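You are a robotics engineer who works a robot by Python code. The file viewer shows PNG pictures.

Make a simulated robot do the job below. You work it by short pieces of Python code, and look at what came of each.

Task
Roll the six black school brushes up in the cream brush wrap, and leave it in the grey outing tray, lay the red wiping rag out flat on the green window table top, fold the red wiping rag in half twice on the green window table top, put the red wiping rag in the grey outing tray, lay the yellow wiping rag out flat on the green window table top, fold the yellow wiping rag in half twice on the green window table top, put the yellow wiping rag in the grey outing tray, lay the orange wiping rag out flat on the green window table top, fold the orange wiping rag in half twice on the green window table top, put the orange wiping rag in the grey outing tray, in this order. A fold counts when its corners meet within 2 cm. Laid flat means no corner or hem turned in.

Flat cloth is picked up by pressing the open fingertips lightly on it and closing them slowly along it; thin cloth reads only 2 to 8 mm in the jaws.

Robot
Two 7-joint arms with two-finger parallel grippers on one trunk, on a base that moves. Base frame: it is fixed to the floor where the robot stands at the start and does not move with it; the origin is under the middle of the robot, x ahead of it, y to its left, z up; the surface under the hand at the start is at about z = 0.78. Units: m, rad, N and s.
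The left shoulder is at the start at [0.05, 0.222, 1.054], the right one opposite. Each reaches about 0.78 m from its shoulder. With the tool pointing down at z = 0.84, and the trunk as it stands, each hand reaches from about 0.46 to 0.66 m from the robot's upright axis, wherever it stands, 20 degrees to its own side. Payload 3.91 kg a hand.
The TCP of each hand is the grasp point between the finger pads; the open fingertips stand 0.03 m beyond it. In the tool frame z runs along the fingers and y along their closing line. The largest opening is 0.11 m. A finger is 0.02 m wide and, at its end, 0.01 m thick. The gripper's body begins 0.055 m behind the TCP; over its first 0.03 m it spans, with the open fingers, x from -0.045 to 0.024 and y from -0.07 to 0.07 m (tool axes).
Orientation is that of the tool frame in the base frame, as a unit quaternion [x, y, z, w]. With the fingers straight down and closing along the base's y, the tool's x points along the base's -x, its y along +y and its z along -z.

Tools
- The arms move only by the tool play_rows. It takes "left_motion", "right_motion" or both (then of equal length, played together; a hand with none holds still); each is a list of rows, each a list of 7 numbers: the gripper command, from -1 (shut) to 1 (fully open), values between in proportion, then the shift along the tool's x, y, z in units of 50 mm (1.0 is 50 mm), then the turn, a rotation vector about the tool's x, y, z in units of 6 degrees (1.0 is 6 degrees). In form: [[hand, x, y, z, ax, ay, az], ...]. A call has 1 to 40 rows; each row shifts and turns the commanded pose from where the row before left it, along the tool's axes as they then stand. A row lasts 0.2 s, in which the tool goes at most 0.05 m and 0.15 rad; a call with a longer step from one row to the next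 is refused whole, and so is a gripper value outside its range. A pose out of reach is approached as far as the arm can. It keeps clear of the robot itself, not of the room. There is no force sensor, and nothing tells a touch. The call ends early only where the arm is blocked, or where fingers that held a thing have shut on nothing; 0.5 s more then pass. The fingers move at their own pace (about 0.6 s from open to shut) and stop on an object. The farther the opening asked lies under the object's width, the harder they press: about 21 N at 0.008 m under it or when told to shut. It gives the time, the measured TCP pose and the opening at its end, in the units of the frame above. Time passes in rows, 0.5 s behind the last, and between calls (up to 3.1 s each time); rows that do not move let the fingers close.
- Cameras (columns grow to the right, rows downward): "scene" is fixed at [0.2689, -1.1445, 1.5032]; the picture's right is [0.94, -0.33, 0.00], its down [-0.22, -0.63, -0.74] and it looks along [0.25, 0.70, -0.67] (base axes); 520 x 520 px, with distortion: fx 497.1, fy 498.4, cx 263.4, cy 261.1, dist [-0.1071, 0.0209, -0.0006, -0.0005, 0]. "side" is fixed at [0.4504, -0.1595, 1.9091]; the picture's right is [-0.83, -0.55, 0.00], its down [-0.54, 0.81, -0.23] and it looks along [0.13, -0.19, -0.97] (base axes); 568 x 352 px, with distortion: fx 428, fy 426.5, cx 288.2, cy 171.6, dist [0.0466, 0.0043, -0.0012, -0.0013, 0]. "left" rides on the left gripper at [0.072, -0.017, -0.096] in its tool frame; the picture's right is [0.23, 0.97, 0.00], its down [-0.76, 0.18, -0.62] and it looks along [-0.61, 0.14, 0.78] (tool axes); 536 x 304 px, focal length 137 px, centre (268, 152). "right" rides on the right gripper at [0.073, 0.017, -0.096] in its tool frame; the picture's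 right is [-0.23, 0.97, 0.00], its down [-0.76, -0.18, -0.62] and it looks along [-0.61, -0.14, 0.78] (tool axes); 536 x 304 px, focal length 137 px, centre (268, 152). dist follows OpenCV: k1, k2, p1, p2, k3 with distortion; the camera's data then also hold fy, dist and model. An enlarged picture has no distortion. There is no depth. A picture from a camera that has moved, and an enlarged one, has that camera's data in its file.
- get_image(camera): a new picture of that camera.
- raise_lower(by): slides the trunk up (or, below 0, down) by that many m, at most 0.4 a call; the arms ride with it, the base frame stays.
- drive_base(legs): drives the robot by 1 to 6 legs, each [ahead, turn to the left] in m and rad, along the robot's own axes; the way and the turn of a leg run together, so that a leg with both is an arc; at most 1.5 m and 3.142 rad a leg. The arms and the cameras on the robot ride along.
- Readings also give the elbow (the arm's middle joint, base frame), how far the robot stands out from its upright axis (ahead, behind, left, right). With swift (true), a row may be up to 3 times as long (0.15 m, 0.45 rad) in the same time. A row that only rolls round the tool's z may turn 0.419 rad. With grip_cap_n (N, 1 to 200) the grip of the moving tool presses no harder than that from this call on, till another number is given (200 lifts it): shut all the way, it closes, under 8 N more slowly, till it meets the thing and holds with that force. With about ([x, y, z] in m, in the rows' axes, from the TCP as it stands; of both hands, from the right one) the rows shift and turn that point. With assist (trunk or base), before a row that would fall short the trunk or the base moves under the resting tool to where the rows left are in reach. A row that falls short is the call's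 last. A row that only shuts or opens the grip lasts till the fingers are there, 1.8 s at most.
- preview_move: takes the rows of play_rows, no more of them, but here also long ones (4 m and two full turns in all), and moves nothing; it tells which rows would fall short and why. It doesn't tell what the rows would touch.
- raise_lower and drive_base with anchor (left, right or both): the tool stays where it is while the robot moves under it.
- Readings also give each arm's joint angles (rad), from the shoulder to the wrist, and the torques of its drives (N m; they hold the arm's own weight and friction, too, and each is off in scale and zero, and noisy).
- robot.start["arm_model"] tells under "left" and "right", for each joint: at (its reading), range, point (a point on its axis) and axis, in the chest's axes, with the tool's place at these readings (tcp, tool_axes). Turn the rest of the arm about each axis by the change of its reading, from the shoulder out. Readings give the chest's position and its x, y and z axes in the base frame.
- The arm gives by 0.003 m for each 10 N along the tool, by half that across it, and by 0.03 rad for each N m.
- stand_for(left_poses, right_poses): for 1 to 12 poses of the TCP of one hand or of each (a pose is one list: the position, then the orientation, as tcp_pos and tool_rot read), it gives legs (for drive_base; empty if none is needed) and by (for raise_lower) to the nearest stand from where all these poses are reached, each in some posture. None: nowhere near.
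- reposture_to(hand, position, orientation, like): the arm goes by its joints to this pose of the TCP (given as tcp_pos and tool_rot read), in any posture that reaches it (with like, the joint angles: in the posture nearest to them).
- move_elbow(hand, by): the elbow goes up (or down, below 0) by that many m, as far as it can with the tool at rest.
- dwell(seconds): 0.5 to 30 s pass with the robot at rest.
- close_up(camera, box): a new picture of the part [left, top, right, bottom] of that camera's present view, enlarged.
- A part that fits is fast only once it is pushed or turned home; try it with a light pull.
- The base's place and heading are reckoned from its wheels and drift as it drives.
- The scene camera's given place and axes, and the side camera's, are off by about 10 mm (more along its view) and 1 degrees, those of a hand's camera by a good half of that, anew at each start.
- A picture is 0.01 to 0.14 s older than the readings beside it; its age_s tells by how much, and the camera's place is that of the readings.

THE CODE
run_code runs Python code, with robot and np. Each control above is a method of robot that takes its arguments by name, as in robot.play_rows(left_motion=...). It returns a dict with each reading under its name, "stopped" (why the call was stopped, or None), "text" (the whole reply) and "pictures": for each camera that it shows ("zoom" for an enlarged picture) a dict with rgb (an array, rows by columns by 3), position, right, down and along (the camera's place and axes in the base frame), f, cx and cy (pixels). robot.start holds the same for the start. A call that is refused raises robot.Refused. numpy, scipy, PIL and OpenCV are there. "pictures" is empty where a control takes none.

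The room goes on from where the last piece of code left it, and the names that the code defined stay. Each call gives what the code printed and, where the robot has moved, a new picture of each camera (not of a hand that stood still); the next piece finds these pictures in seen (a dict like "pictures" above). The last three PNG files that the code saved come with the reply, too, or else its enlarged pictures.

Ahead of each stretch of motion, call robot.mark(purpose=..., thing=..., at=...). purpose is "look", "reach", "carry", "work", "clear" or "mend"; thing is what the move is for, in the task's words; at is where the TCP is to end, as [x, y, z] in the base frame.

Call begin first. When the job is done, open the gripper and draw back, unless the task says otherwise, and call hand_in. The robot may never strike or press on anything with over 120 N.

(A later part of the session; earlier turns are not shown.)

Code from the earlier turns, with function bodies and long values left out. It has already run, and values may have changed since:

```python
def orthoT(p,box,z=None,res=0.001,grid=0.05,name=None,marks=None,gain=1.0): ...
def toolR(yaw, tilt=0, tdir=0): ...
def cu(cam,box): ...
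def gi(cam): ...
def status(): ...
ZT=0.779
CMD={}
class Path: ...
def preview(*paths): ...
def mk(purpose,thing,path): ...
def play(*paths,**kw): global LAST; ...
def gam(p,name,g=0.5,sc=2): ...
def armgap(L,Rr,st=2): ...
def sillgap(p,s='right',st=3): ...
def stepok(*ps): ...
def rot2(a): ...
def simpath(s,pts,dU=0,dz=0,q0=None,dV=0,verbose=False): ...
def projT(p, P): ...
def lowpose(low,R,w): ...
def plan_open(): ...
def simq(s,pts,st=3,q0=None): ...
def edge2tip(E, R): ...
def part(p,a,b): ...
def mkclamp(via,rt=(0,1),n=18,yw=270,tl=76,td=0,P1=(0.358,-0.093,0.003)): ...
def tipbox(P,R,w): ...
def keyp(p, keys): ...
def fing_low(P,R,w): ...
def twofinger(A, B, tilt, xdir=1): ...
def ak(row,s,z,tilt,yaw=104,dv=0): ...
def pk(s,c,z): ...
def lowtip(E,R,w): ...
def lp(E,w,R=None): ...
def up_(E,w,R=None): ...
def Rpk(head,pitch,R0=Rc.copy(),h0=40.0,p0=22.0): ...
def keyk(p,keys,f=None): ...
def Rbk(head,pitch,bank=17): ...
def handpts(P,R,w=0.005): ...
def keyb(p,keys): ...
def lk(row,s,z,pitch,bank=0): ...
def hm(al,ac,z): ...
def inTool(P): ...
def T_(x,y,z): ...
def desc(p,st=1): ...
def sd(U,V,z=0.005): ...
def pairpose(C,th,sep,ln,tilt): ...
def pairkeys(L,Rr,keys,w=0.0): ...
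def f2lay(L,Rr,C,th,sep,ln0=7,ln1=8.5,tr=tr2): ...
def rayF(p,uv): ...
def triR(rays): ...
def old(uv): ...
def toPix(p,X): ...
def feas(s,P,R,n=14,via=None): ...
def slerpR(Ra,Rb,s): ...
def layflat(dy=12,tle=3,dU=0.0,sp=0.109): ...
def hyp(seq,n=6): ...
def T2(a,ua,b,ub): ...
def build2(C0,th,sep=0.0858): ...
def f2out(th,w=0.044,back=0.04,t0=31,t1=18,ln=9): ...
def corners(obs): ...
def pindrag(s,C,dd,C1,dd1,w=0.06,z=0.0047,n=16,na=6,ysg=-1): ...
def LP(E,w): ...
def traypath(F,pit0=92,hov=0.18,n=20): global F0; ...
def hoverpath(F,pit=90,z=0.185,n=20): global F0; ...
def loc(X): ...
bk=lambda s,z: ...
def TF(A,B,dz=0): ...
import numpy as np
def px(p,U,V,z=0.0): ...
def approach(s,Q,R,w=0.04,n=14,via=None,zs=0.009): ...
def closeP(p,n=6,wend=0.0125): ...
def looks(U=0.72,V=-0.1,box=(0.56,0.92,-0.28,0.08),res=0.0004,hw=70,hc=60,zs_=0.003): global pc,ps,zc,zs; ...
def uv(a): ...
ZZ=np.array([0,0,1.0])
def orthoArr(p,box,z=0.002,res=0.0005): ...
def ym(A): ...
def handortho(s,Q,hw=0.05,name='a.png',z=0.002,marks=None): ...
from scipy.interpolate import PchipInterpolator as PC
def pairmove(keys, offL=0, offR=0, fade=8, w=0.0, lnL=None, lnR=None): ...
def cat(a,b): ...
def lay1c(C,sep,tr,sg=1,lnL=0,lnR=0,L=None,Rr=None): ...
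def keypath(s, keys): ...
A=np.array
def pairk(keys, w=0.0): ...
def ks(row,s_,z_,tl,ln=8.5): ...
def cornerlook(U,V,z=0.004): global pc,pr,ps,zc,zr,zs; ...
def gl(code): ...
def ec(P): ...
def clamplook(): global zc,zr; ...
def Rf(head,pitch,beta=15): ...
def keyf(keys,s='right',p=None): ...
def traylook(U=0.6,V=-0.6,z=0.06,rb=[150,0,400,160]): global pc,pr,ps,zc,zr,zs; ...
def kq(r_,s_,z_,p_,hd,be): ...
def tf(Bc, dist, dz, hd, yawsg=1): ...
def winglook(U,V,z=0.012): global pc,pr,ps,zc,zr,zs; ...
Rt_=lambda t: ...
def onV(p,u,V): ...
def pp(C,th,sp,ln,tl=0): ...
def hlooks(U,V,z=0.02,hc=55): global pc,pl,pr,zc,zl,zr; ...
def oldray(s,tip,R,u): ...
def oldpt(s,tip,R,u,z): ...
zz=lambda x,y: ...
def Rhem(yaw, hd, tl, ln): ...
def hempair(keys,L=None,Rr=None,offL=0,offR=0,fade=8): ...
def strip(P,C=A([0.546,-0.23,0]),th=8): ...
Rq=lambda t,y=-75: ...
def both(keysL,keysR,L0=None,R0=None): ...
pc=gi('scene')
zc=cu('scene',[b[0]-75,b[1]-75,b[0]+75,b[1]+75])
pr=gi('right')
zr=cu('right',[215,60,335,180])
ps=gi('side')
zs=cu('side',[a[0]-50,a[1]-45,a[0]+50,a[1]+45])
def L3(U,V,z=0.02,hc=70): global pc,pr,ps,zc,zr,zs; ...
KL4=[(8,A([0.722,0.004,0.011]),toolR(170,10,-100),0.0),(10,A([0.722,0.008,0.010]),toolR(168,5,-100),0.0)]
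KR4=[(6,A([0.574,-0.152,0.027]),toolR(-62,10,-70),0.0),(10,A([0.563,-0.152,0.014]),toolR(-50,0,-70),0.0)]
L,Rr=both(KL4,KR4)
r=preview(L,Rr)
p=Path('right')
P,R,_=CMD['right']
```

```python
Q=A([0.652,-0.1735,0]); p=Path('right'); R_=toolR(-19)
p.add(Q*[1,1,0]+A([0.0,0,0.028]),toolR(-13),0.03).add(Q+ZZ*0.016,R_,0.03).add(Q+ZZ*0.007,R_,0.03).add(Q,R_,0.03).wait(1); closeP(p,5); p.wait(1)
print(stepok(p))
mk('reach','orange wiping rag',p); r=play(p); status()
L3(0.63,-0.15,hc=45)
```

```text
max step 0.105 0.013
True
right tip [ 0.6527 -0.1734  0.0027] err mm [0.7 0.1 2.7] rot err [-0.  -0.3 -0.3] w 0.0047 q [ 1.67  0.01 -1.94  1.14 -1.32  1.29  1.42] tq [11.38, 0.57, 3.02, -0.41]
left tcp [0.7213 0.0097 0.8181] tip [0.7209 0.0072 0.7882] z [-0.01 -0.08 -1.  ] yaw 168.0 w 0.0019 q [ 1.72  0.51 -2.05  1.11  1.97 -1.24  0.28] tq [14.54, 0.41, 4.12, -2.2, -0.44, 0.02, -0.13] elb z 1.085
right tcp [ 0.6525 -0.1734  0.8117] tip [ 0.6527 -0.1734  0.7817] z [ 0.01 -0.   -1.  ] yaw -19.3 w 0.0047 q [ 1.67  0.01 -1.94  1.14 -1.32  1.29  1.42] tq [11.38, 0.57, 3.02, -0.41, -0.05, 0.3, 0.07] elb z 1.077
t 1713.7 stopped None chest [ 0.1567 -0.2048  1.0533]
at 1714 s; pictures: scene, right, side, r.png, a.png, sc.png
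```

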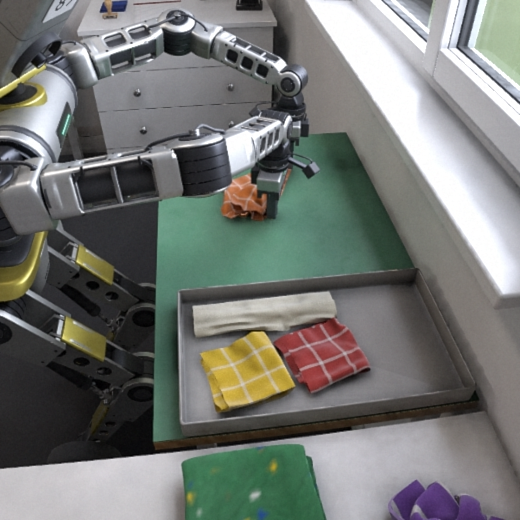

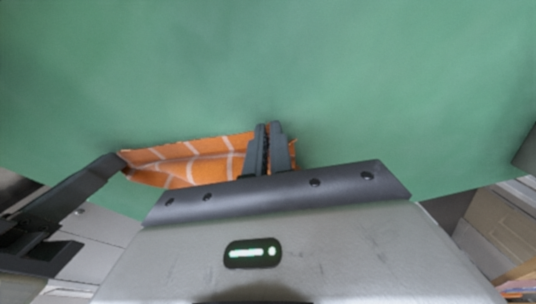

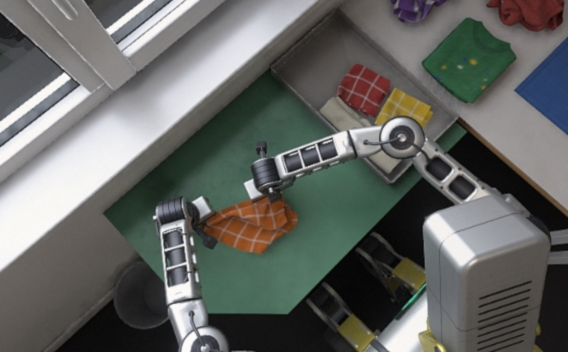

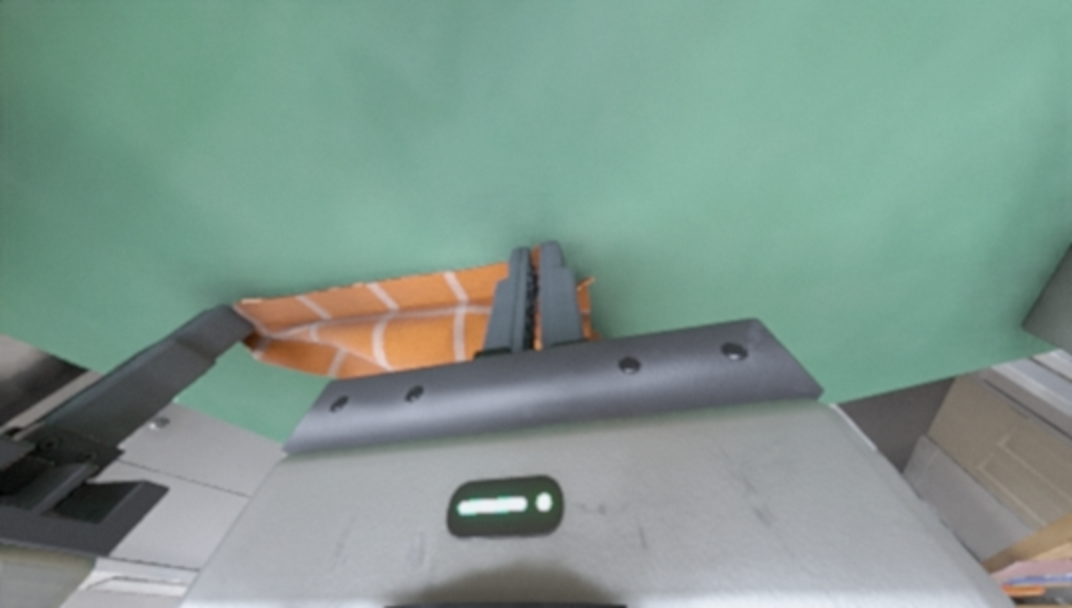

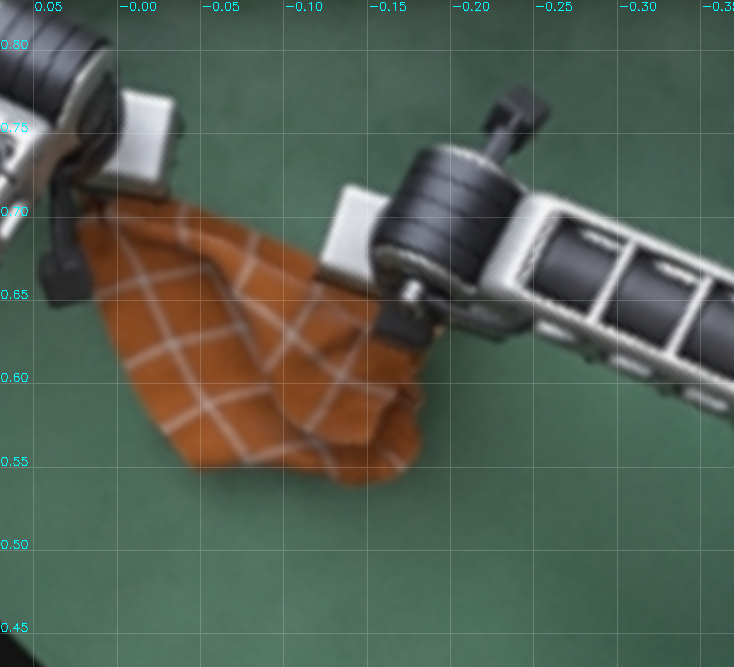

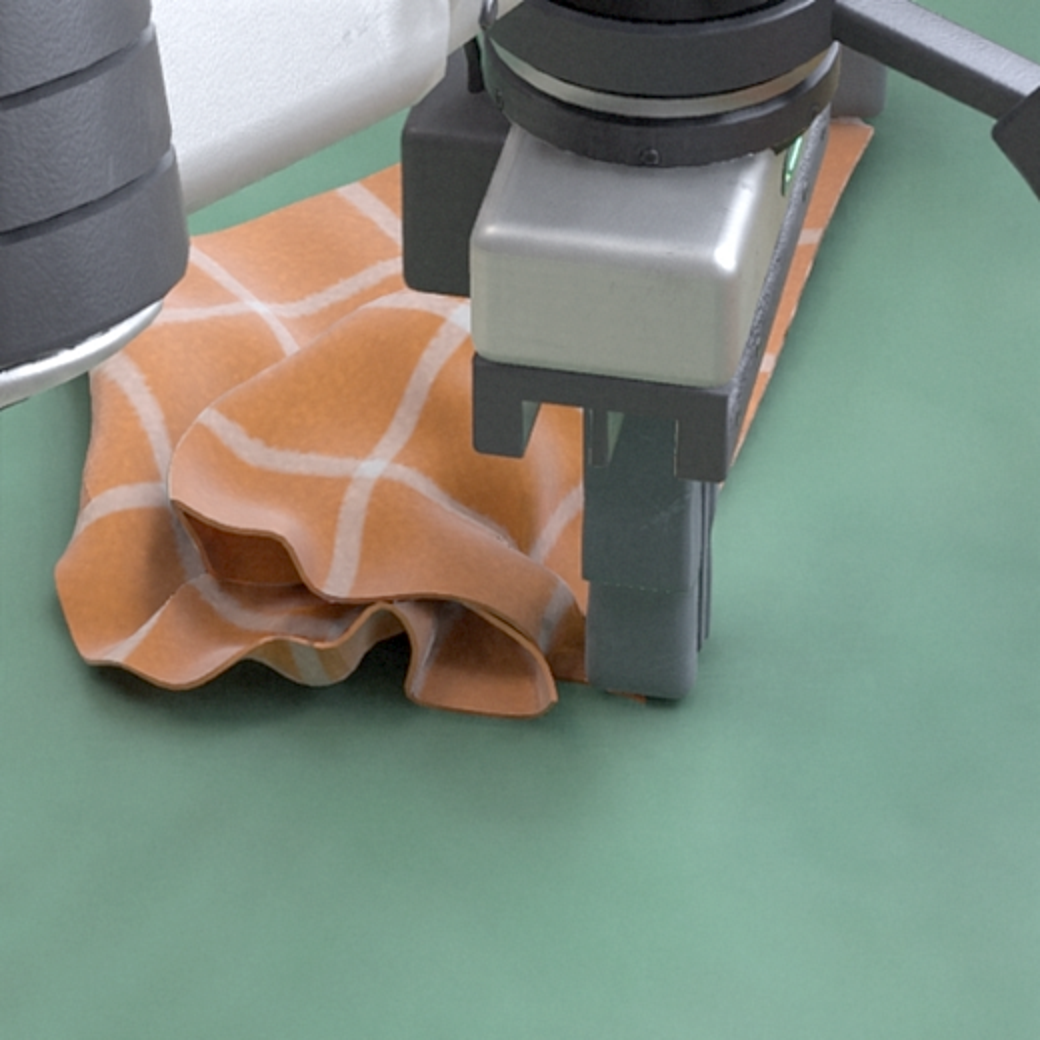

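```python
def hemV(keys,offL=0,offR=0,fade=8,L=None,Rr=None):
    # keys: row,U,V,z,e(deg, right->left),sep,tilt(toward +U side)
    K=np.array(keys,float); f=PC(K[:,0],K[:,1:]); L=L or Path('left'); Rr=Rr or Path('right')
    for i in range(1,int(K[-1,0])+1):
        U,V,z,e,sp,tl=f(i); k=max(0,1-i/fade); C=A([U,V,z]); d=uv(e)
        L.add(C+d*sp/2,toolR(e+90+offL*k,tl,e-90),0.0); Rr.add(C-d*sp/2,toolR(e-90+offR*k,tl,e-90),0.0)
    return L,Rr
a,b=CMD['left'][0],CMD['right'][0]; c=(a+b)/2; e0=np.degrees(np.arctan2(*(a-b)[[1,0]])); print(c,e0,np.linalg.norm(a-b))
KH=[(0,*c,e0,0.194,0),(3,c[0]-0.004,c[1]-0.002,0.035,e0+1,0.187,0),(8,0.645,-0.105,0.125,75,0.185,2),(15,0.53,-0.16,0.235,85,0.185,10),(21,0.435,-0.19,0.27,90,0.185,18)]
L,Rr=hemV(KH,offL=168-(e0+90),offR=-19-(e0-90)); print(stepok(L),stepok(Rr)); armgap(L,Rr,2); r=preview(L,Rr); sillgap(Rr)
print(L.pts[1][0],Rr.pts[1][0])
```

```text
[ 0.687  -0.0827  0.005 ] 68.90962335061276 0.19478770495080022
max step 0.089 0.029
max step 0.035 0.025
True True
(0, 73, (0.1)) (2, 59, (0.16)) (4, 57, (0.18)) (6, 56, (0.17)) (8, 57, (0.21)) (10, 57, (0.24)) (12, 57, (0.28)) (14, 57, (0.31)) (16, 57, (0.33)) (18, 57, (0.35)) (20, 57, (0.36)) (21, 57, (0.36))
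[ 2.67  0.67 -1.77  2.27  2.24 -1.44  1.48] [ 2.41  0.57 -1.5   2.22 -1.01  1.58  1.67]
21 rows: right hand would fall short: row 21 (row 21: the arm would meet the robot's body; short by 0.016 m and 0.035 rad; the last pose is in reach with the trunk moved by 0.05 m; with assist the robot looks for a place from which the rows are in reach)
sill/wall [(0, 135, 164), (3, 116, 165), (6, 120, 181), (9, 149, 211), (12, 205, 262), (15, 272, 319), (18, 332, 373), (21, 389, 428)] [ 2.41  0.57 -1.5   2.22 -1.01  1.58  1.67]
[0.7205 0.0062 0.0131] [ 0.6524 -0.1722  0.0131]
at 1714 s; pictures: scene, side
```

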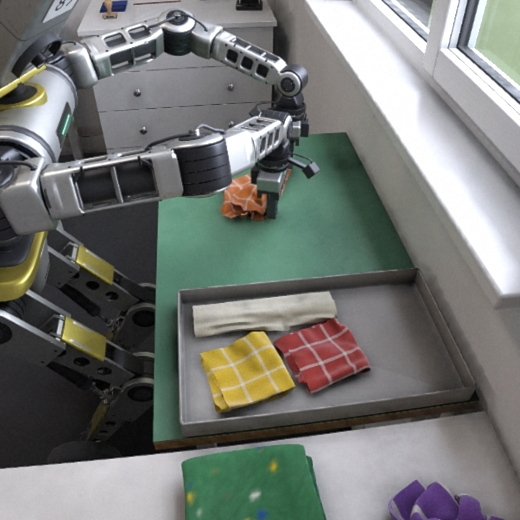

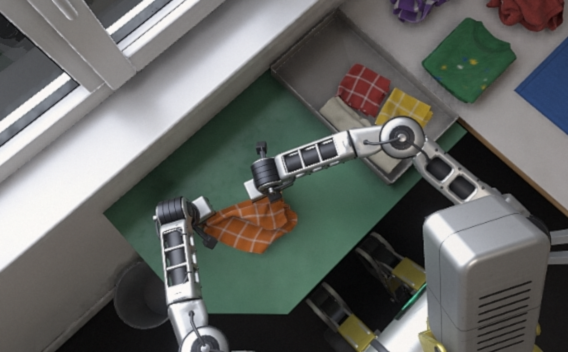

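```python
KH=[(0,*c,e0,0.194,0),(3,c[0]-0.004,c[1]-0.002,0.035,e0+1,0.187,0),(8,0.645,-0.105,0.125,75,0.185,0),(15,0.54,-0.165,0.235,85,0.185,4),(21,0.462,-0.2,0.27,90,0.185,6)]
L,Rr=hemV(KH,offL=168-(e0+90),offR=-19-(e0-90)); print(stepok(L),stepok(Rr)); armgap(L,Rr,4); r=preview(L,Rr)
if 'short' not in r['text']:
    mk('mend','orange wiping rag',Rr); play(L,Rr); status(); hlooks(0.46,-0.2,0.15,90)
```

```text
max step 0.089 0.028
max step 0.031 0.025
True True
(0, 73, (0.1)) (4, 57, (0.18)) (8, 57, (0.21)) (12, 57, (0.28)) (16, 57, (0.33)) (20, 57, (0.35)) (21, 57, (0.36))
[ 2.54  0.6  -1.82  2.04  2.32 -1.51  1.33] [ 2.29  0.59 -1.55  2.03 -0.94  1.67  1.48]
21 rows: every row is in reach
left tip [ 0.4614 -0.1096  0.2683] err mm [-0.6 -2.1 -1.7] rot err [ 0.2 -0.1 -0. ] w 0.0019 q [ 2.55  0.59 -1.83  2.05  2.32 -1.5   1.33] tq [6.37, -0.33, 3.59, -4.24]
right tip [ 0.4615 -0.2934  0.2677] err mm [-0.5 -0.9 -2.3] rot err [-0.1 -0.  -0.2] w 0.0019 q [ 2.29  0.59 -1.54  2.04 -0.95  1.66  1.48] tq [8.23, -0.86, 4.5, -3.32]
left tcp [ 0.4583 -0.1097  1.0771] tip [ 0.4614 -0.1096  1.0473] z [ 0.11  0.   -0.99] yaw 180.0 w 0.0019 q [ 2.55  0.59 -1.83  2.05  2.32 -1.5   1.33] tq [6.37, -0.33, 3.59, -4.24, -0.23, -0.03, -0.18] elb z 1.265
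right tcp [ 0.4583 -0.2934  1.0765] tip [ 0.4615 -0.2934  1.0467] z [ 0.1  -0.   -0.99] yaw -0.2 w 0.0019 q [ 2.29  0.59 -1.54  2.04 -0.95  1.66  1.48] tq [8.23, -0.86, 4.5, -3.32, -0.1, 0.02, 0.0] elb z 1.223
t 1718.4 stopped None chest [ 0.1573 -0.2047  1.0525]
at 1719 s; pictures: scene, right, left, side, l.png, r.png, sc.png
```

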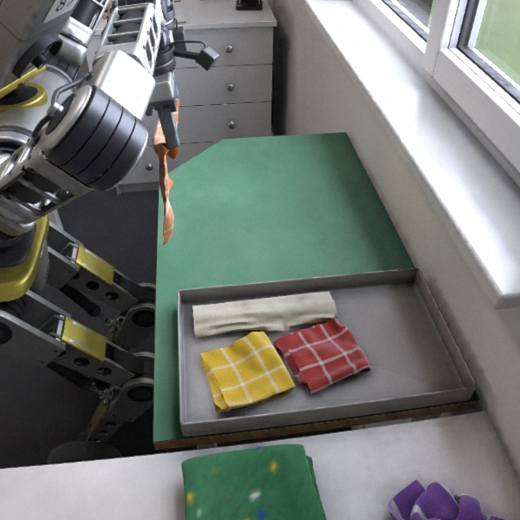

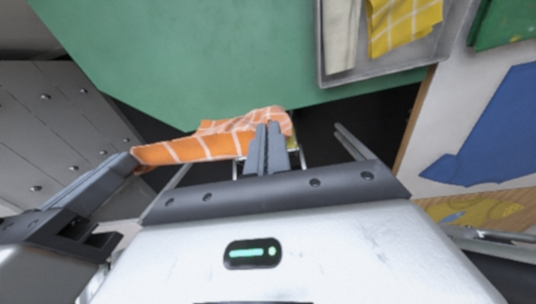

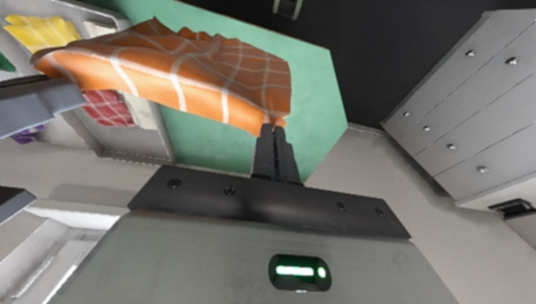

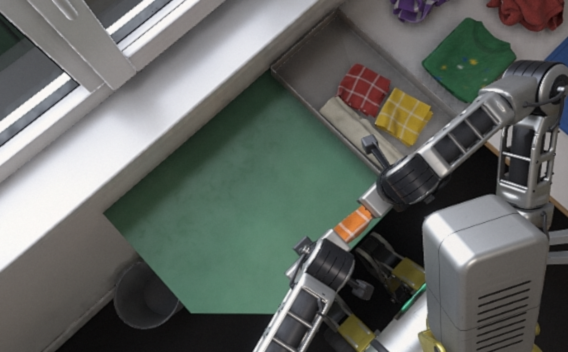

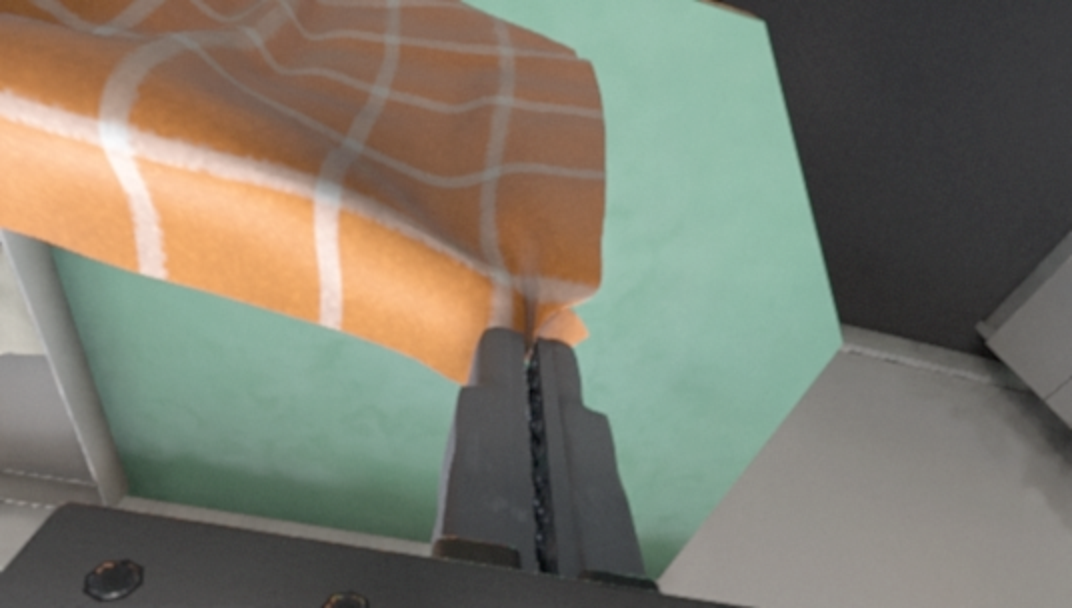

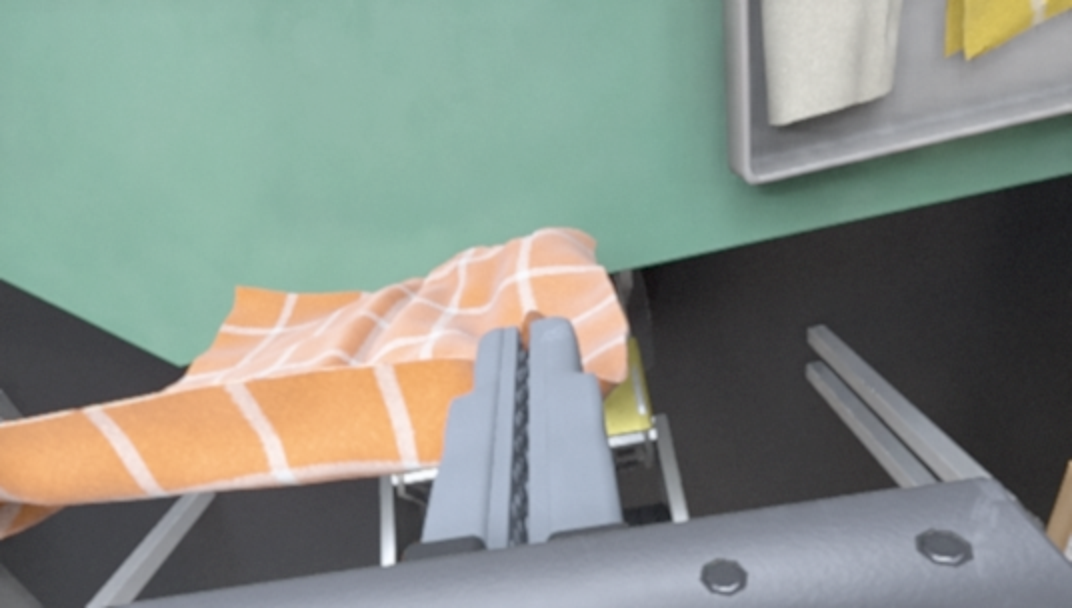

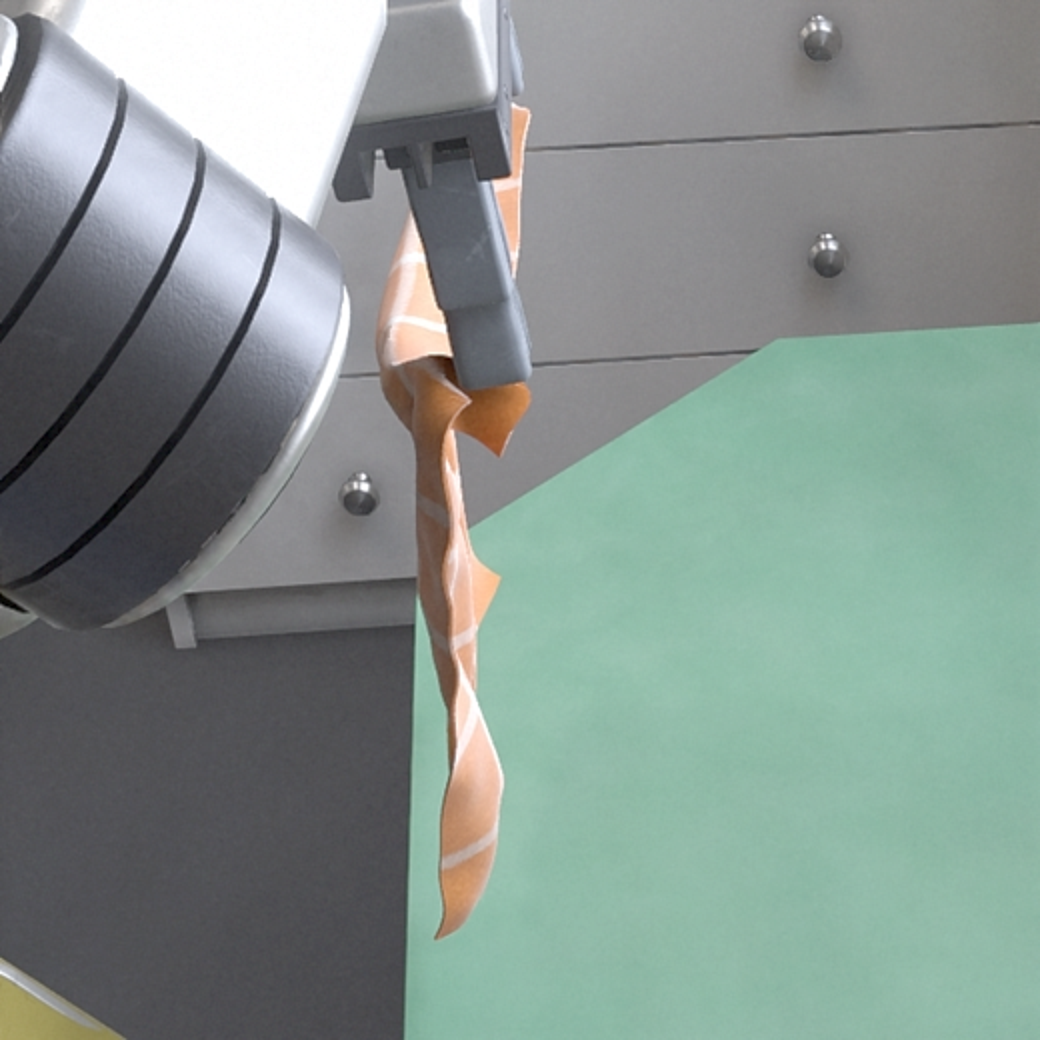

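```python
print(T2(zr,(237,287),zc,(500,577)), T2(zr,(595,240),zc,(437,938)))
print(zr['rgb'].shape, zc['rgb'].shape)
```

```text
(array([ 0.4479, -0.0992,  0.0596]), 8.4) (array([ 0.4285, -0.3192,  0.0654]), 9.1)
(304, 536, 3) (520, 520, 3)
at 1719 s; pictures: none, as the robot has not moved
```

```python
tr=[(0,0.462,0.27,6),(4,0.434,0.224,-6),(6,0.442,0.207,-6),(8,0.48,0.2,-4),(10,0.525,0.19,-2),(12,0.567,0.17,0),(14,0.607,0.138,0),(16,0.645,0.098,0),(18,0.678,0.056,0),(20,0.701,0.022,0),(22,0.712,0.004,0)]
KH=[(r_,U,-0.2,z,90,0.185+0.003*(r_/22),tl) for r_,U,z,tl in tr]
L,Rr=hemV(KH); print(stepok(L),stepok(Rr)); armgap(L,Rr,4); r=preview(L,Rr); sillgap(Rr)
if 'short' not in r['text']:
    mk('mend','orange wiping rag',Rr); play(L,Rr); L3(0.6,-0.2)
```

```text
max step 0.082 0.028
max step 0.082 0.028
True True
(0, 57, (0.36)) (4, 57, (0.31)) (8, 58, (0.29)) (12, 58, (0.25)) (16, 59, (0.18)) (20, 59, (0.11)) (22, 60, (0.14))
[ 1.75  0.22 -2.12  1.09  1.99 -1.22  0.74] [ 1.63  0.25 -1.87  1.07 -1.38  1.35  0.8 ]
22 rows: every row is in reach
sill/wall [(0, 333, 373), (3, 322, 374), (6, 309, 365), (9, 254, 313), (12, 194, 256), (15, 134, 196), (18, 88, 145), (21, 86, 115), (22, 88, 111)] [ 1.63  0.25 -1.87  1.07 -1.38  1.35  0.8 ]
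left tip [ 0.7107 -0.1065  0.0037] err mm [-1.3 -0.5 -0.3] rot err [-0.2 -0.3 -0. ] w 0.0019 q [ 1.74  0.22 -2.11  1.09  1.97 -1.22  0.75] tq [14.84, 0.82, 3.61, -1.68]
right tip [ 0.7116 -0.2946  0.0061] err mm [-0.4 -0.6  2.1] rot err [ 0.1 -0.2  0.1] w 0.0019 q [ 1.63  0.26 -1.86  1.08 -1.39  1.35  0.8 ] tq [12.99, 0.54, 3.66, -0.63]
at 1725 s; pictures: scene, right, left, side, r.png, a.png, sc.png
```

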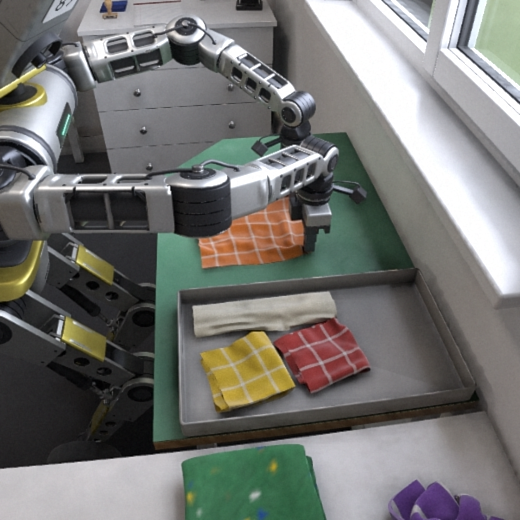

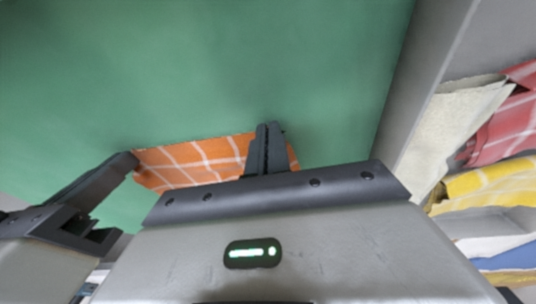

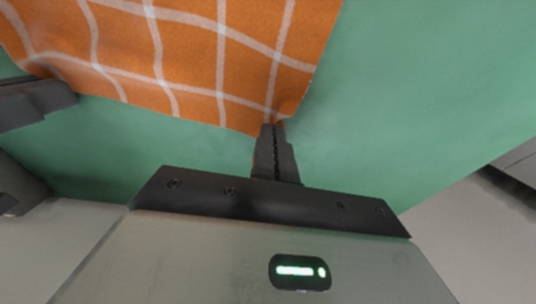

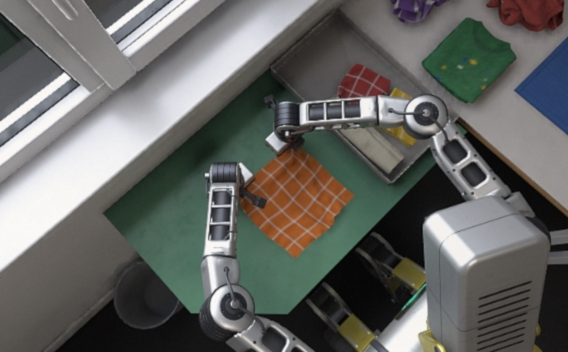

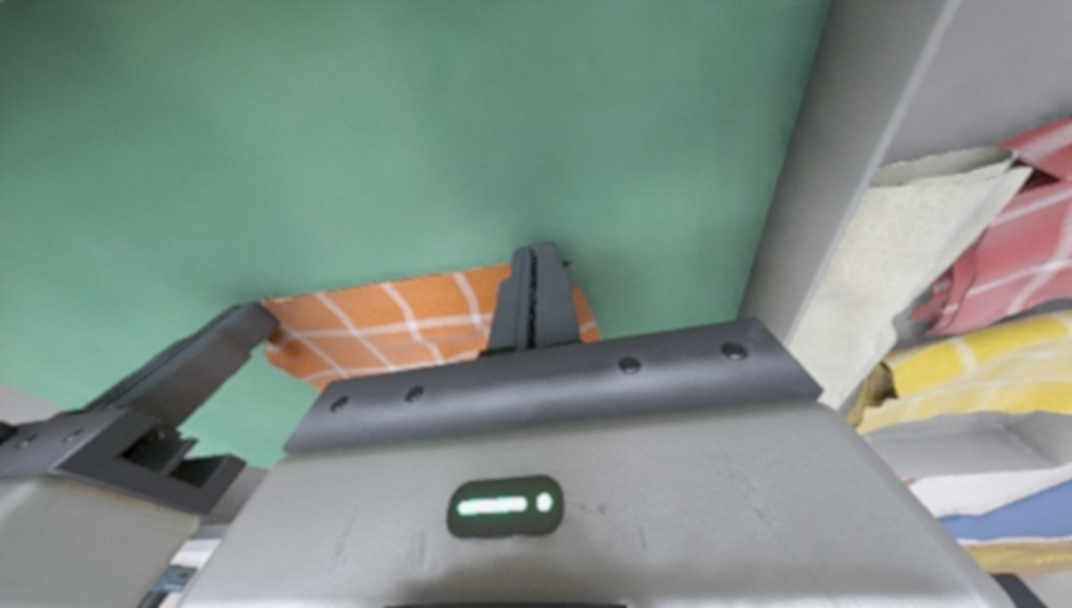

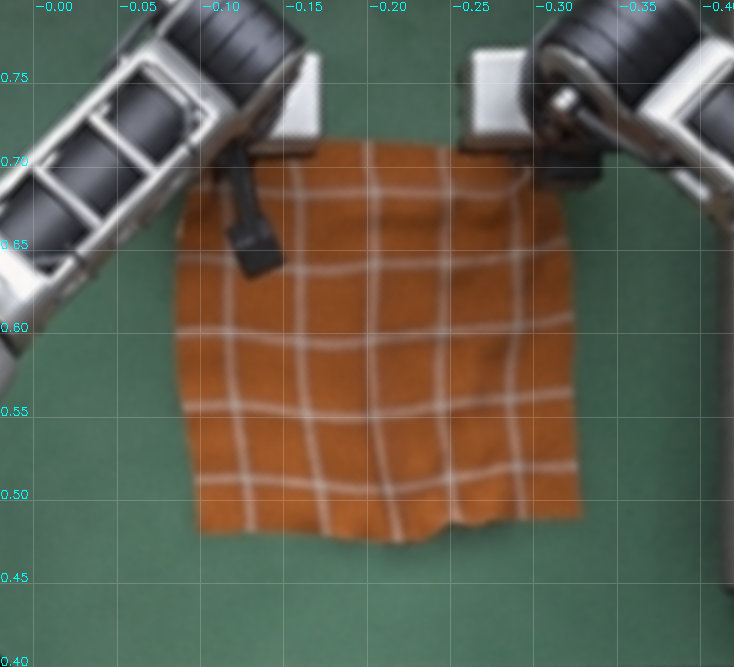

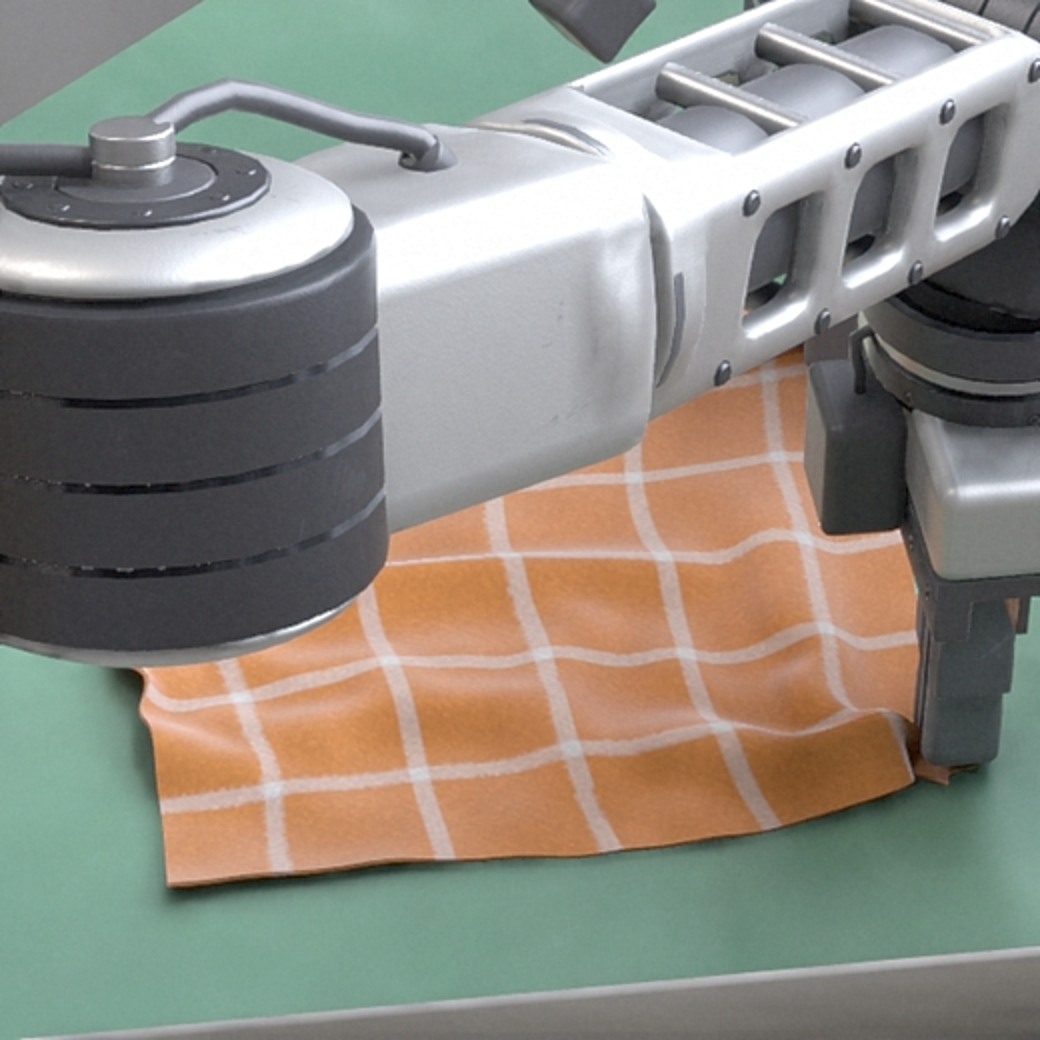

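```python
pc=gi('scene'); b=px(pc,0.705,-0.3,0.005); zc=cu('scene',[b[0]-18,b[1]-18,b[0]+18,b[1]+18]); gam(zc,'sc.png',0.7,2)
pr=gi('right'); zr=cu('right',[235,105,315,160]); gam(zr,'r.png',0.7,2)
pl=gi('left'); zl=cu('left',[235,95,325,150]); gam(zl,'l.png',0.7,2)
```

```text
at 1725 s; pictures: sc.png, r.png, l.png
```

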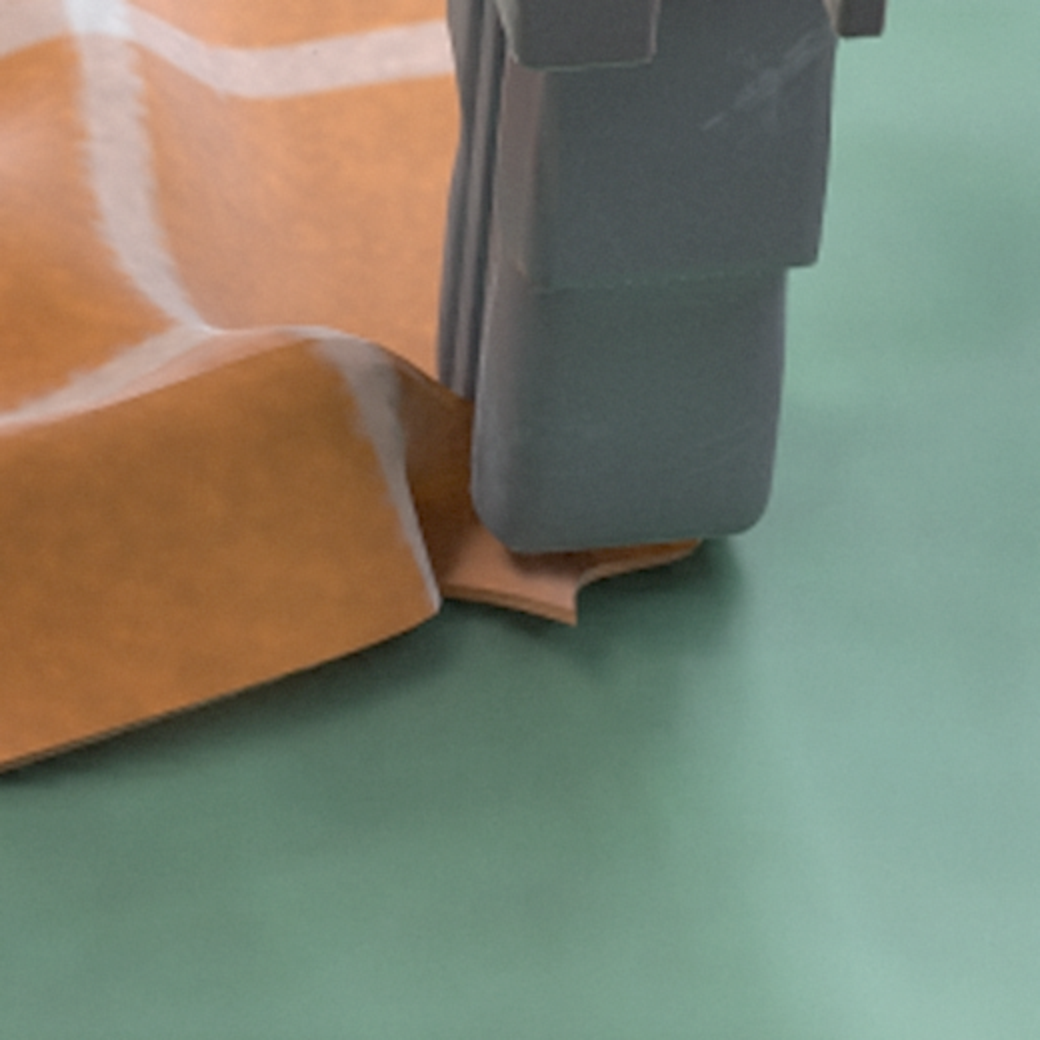

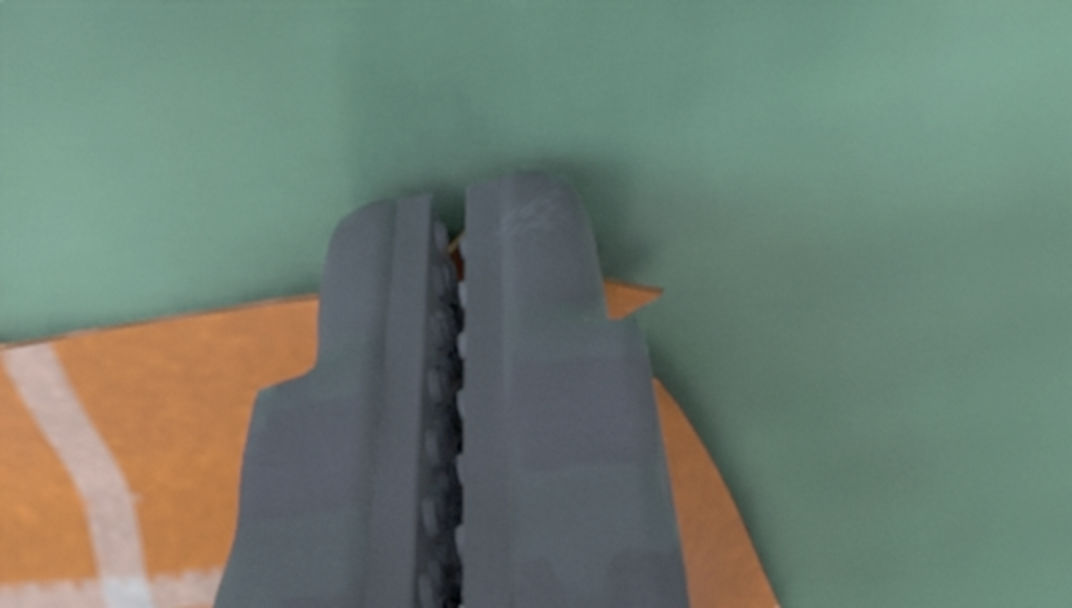

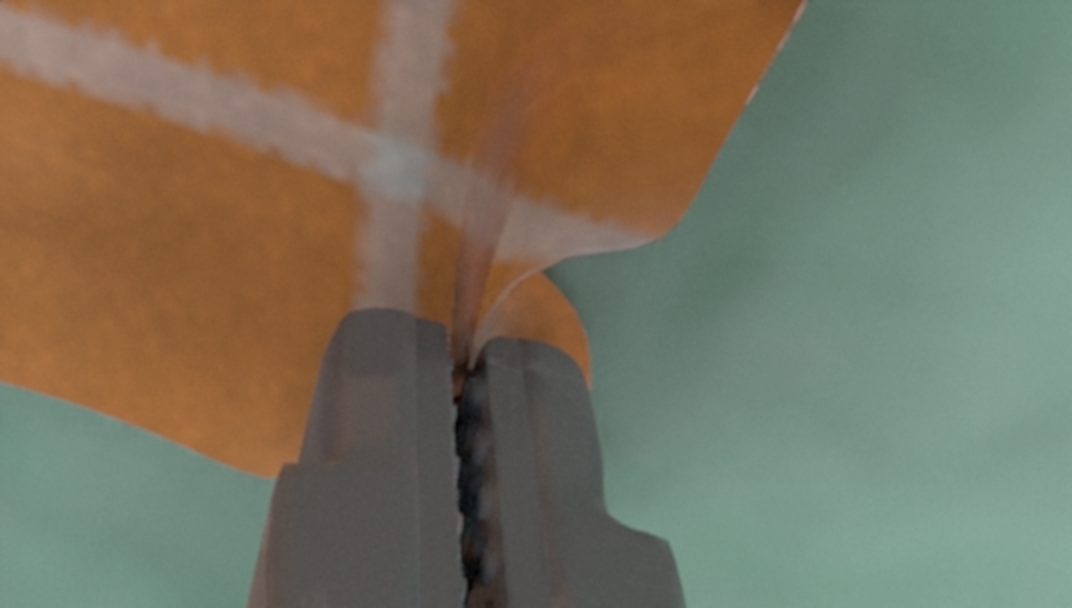

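```python
ps_=[]
for s,sg,zz_,yw in (('left',1,0.0012,180),('right',-1,0.002,0)):
    p=Path(s); P,R,_=CMD[s]; P=A([P[0],P[1],zz_])
    p.add(P,R,0.0)
    for w in (0.013,0.02,0.028,0.036):
        p.add(P+A([0.003*(w/0.036),sg*((w-0.002)/2+0.002*(w/0.036)),0]),R,w)
    p.wait(1); Pe=p.pts[-1][0]
    p.add(Pe+ZZ*0.008,R,0.036).add(Pe+ZZ*0.022,R,0.036)
    p.to(Pe+A([-0.01,sg*0.045,0.075]),R,0.04,n=5)
    ps_.append(p)
print([stepok(p) for p in ps_]); mk('clear','orange wiping rag',ps_[1]); play(*ps_)
ps=gi('side'); a=px(ps,0.6,-0.205); zs=cu('side',[a[0]-100,a[1]-65,a[0]+100,a[1]+65]); orthoT(zs,(0.44,0.76,-0.37,-0.05),z=ZT+0.002,res=0.00035,grid=0.02,name='a.png',gain=1.3)
pc=gi('scene'); b=px(pc,0.6,-0.205); zc=cu('scene',[b[0]-65,b[1]-65,b[0]+65,b[1]+65]); gam(zc,'sc.png',0.8,2)
```

```text
max step 0 0.018
max step 0 0.018
[np.True_, np.True_]
left tip [ 0.7042 -0.042   0.0756] err mm [-0.8 -0.  -0.6] rot err [-0.   0.1 -0. ] w 0.0387 q [ 1.91  0.41 -2.11  1.23  2.02 -1.32  0.68] tq [13.48, -0.85, 4.85, -2.08]
right tip [ 0.705  -0.3588  0.0766] err mm [ 0.  -0.8 -0.4] rot err [ 0.2 -0.4  0.2] w 0.0387 q [ 1.76  0.46 -1.83  1.23 -1.36  1.46  0.74] tq [15.69, 0.22, 5.97, -0.46]
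at 1728 s; pictures: scene, right, left, side, a.png, sc.png
```

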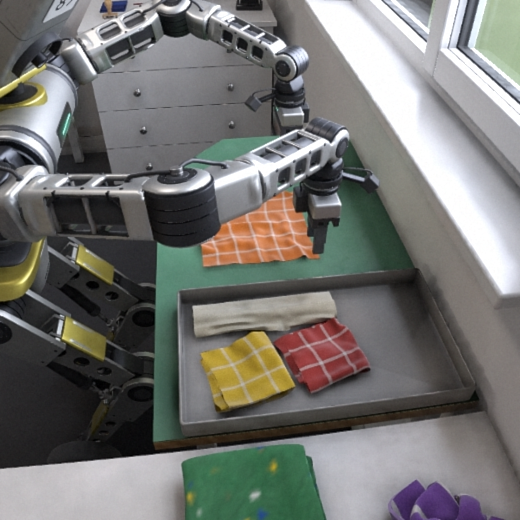

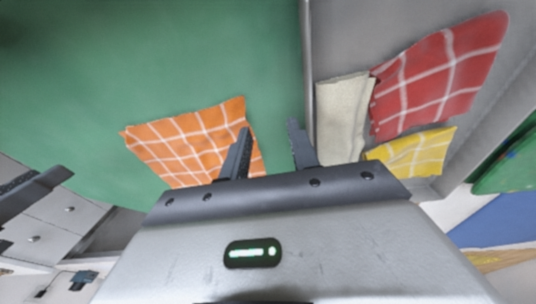

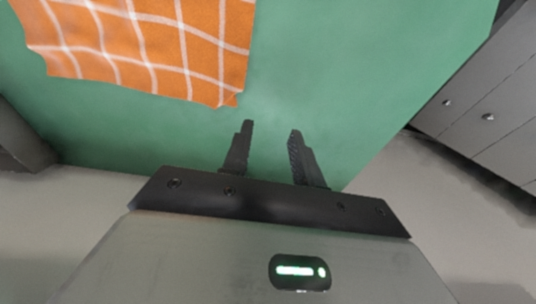

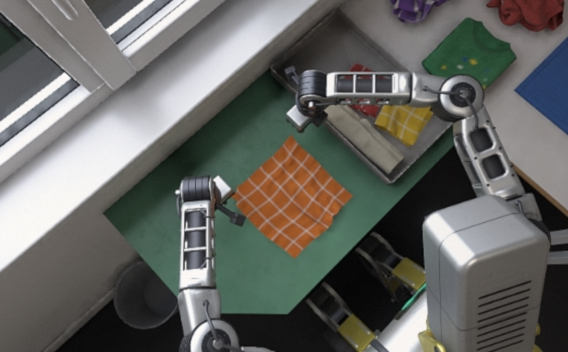

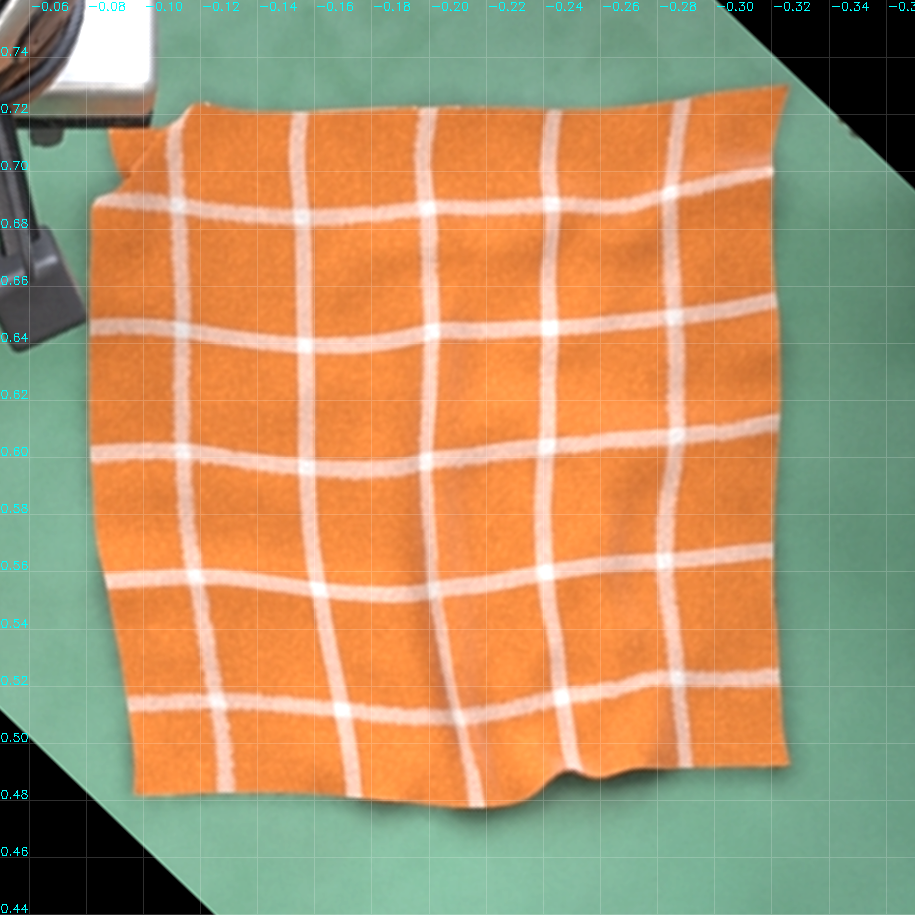

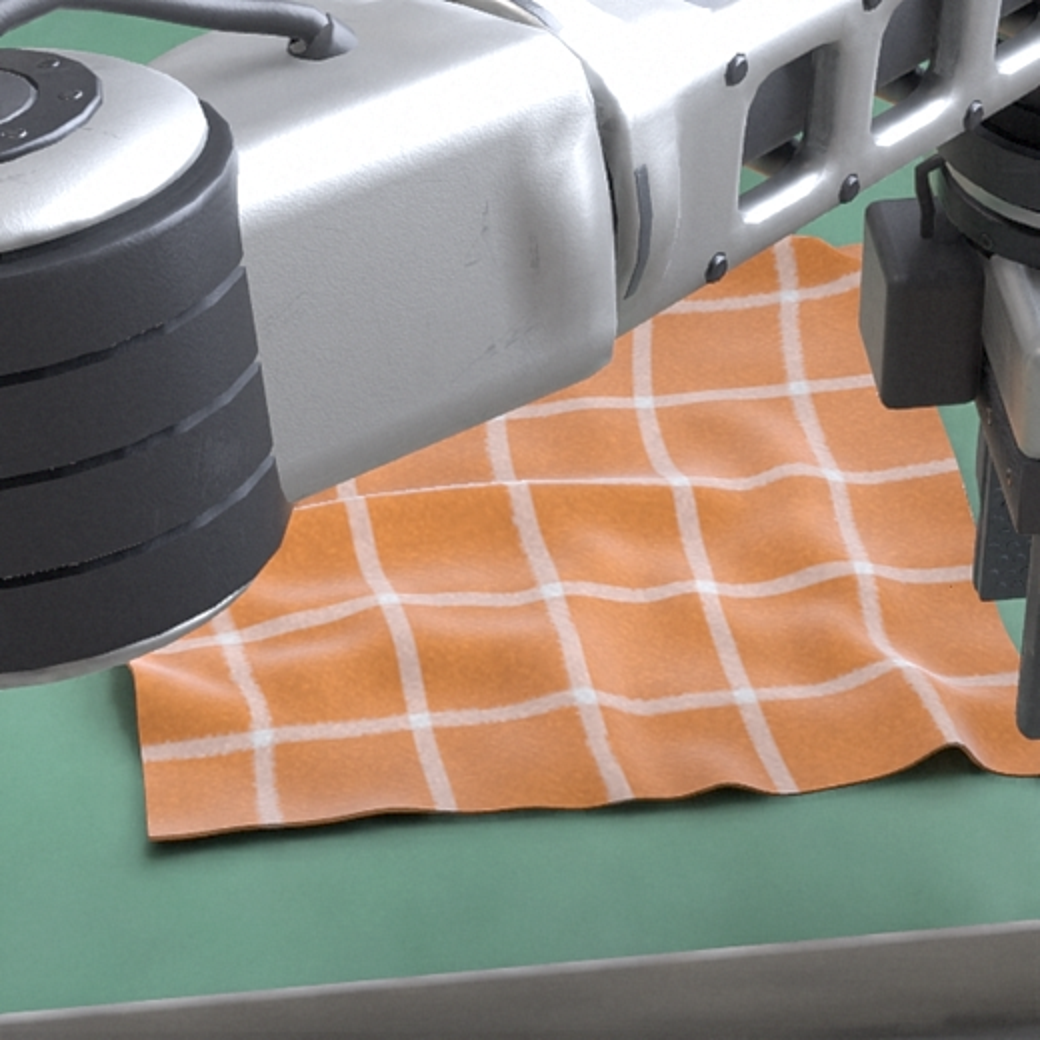

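```python
zl=handortho('left',A([0.705,-0.10]),0.04,'a.png'); gam(zl,'l.png',0.7,2)
pr=gi('right'); b=px(pr,0.71,-0.10); zr=cu('right',[b[0]-25,b[1]-15,b[0]+25,b[1]+15]); gam(zr,'r.png',0.7,2)
```

```text
at 1728 s; pictures: a.png, l.png, r.png
```

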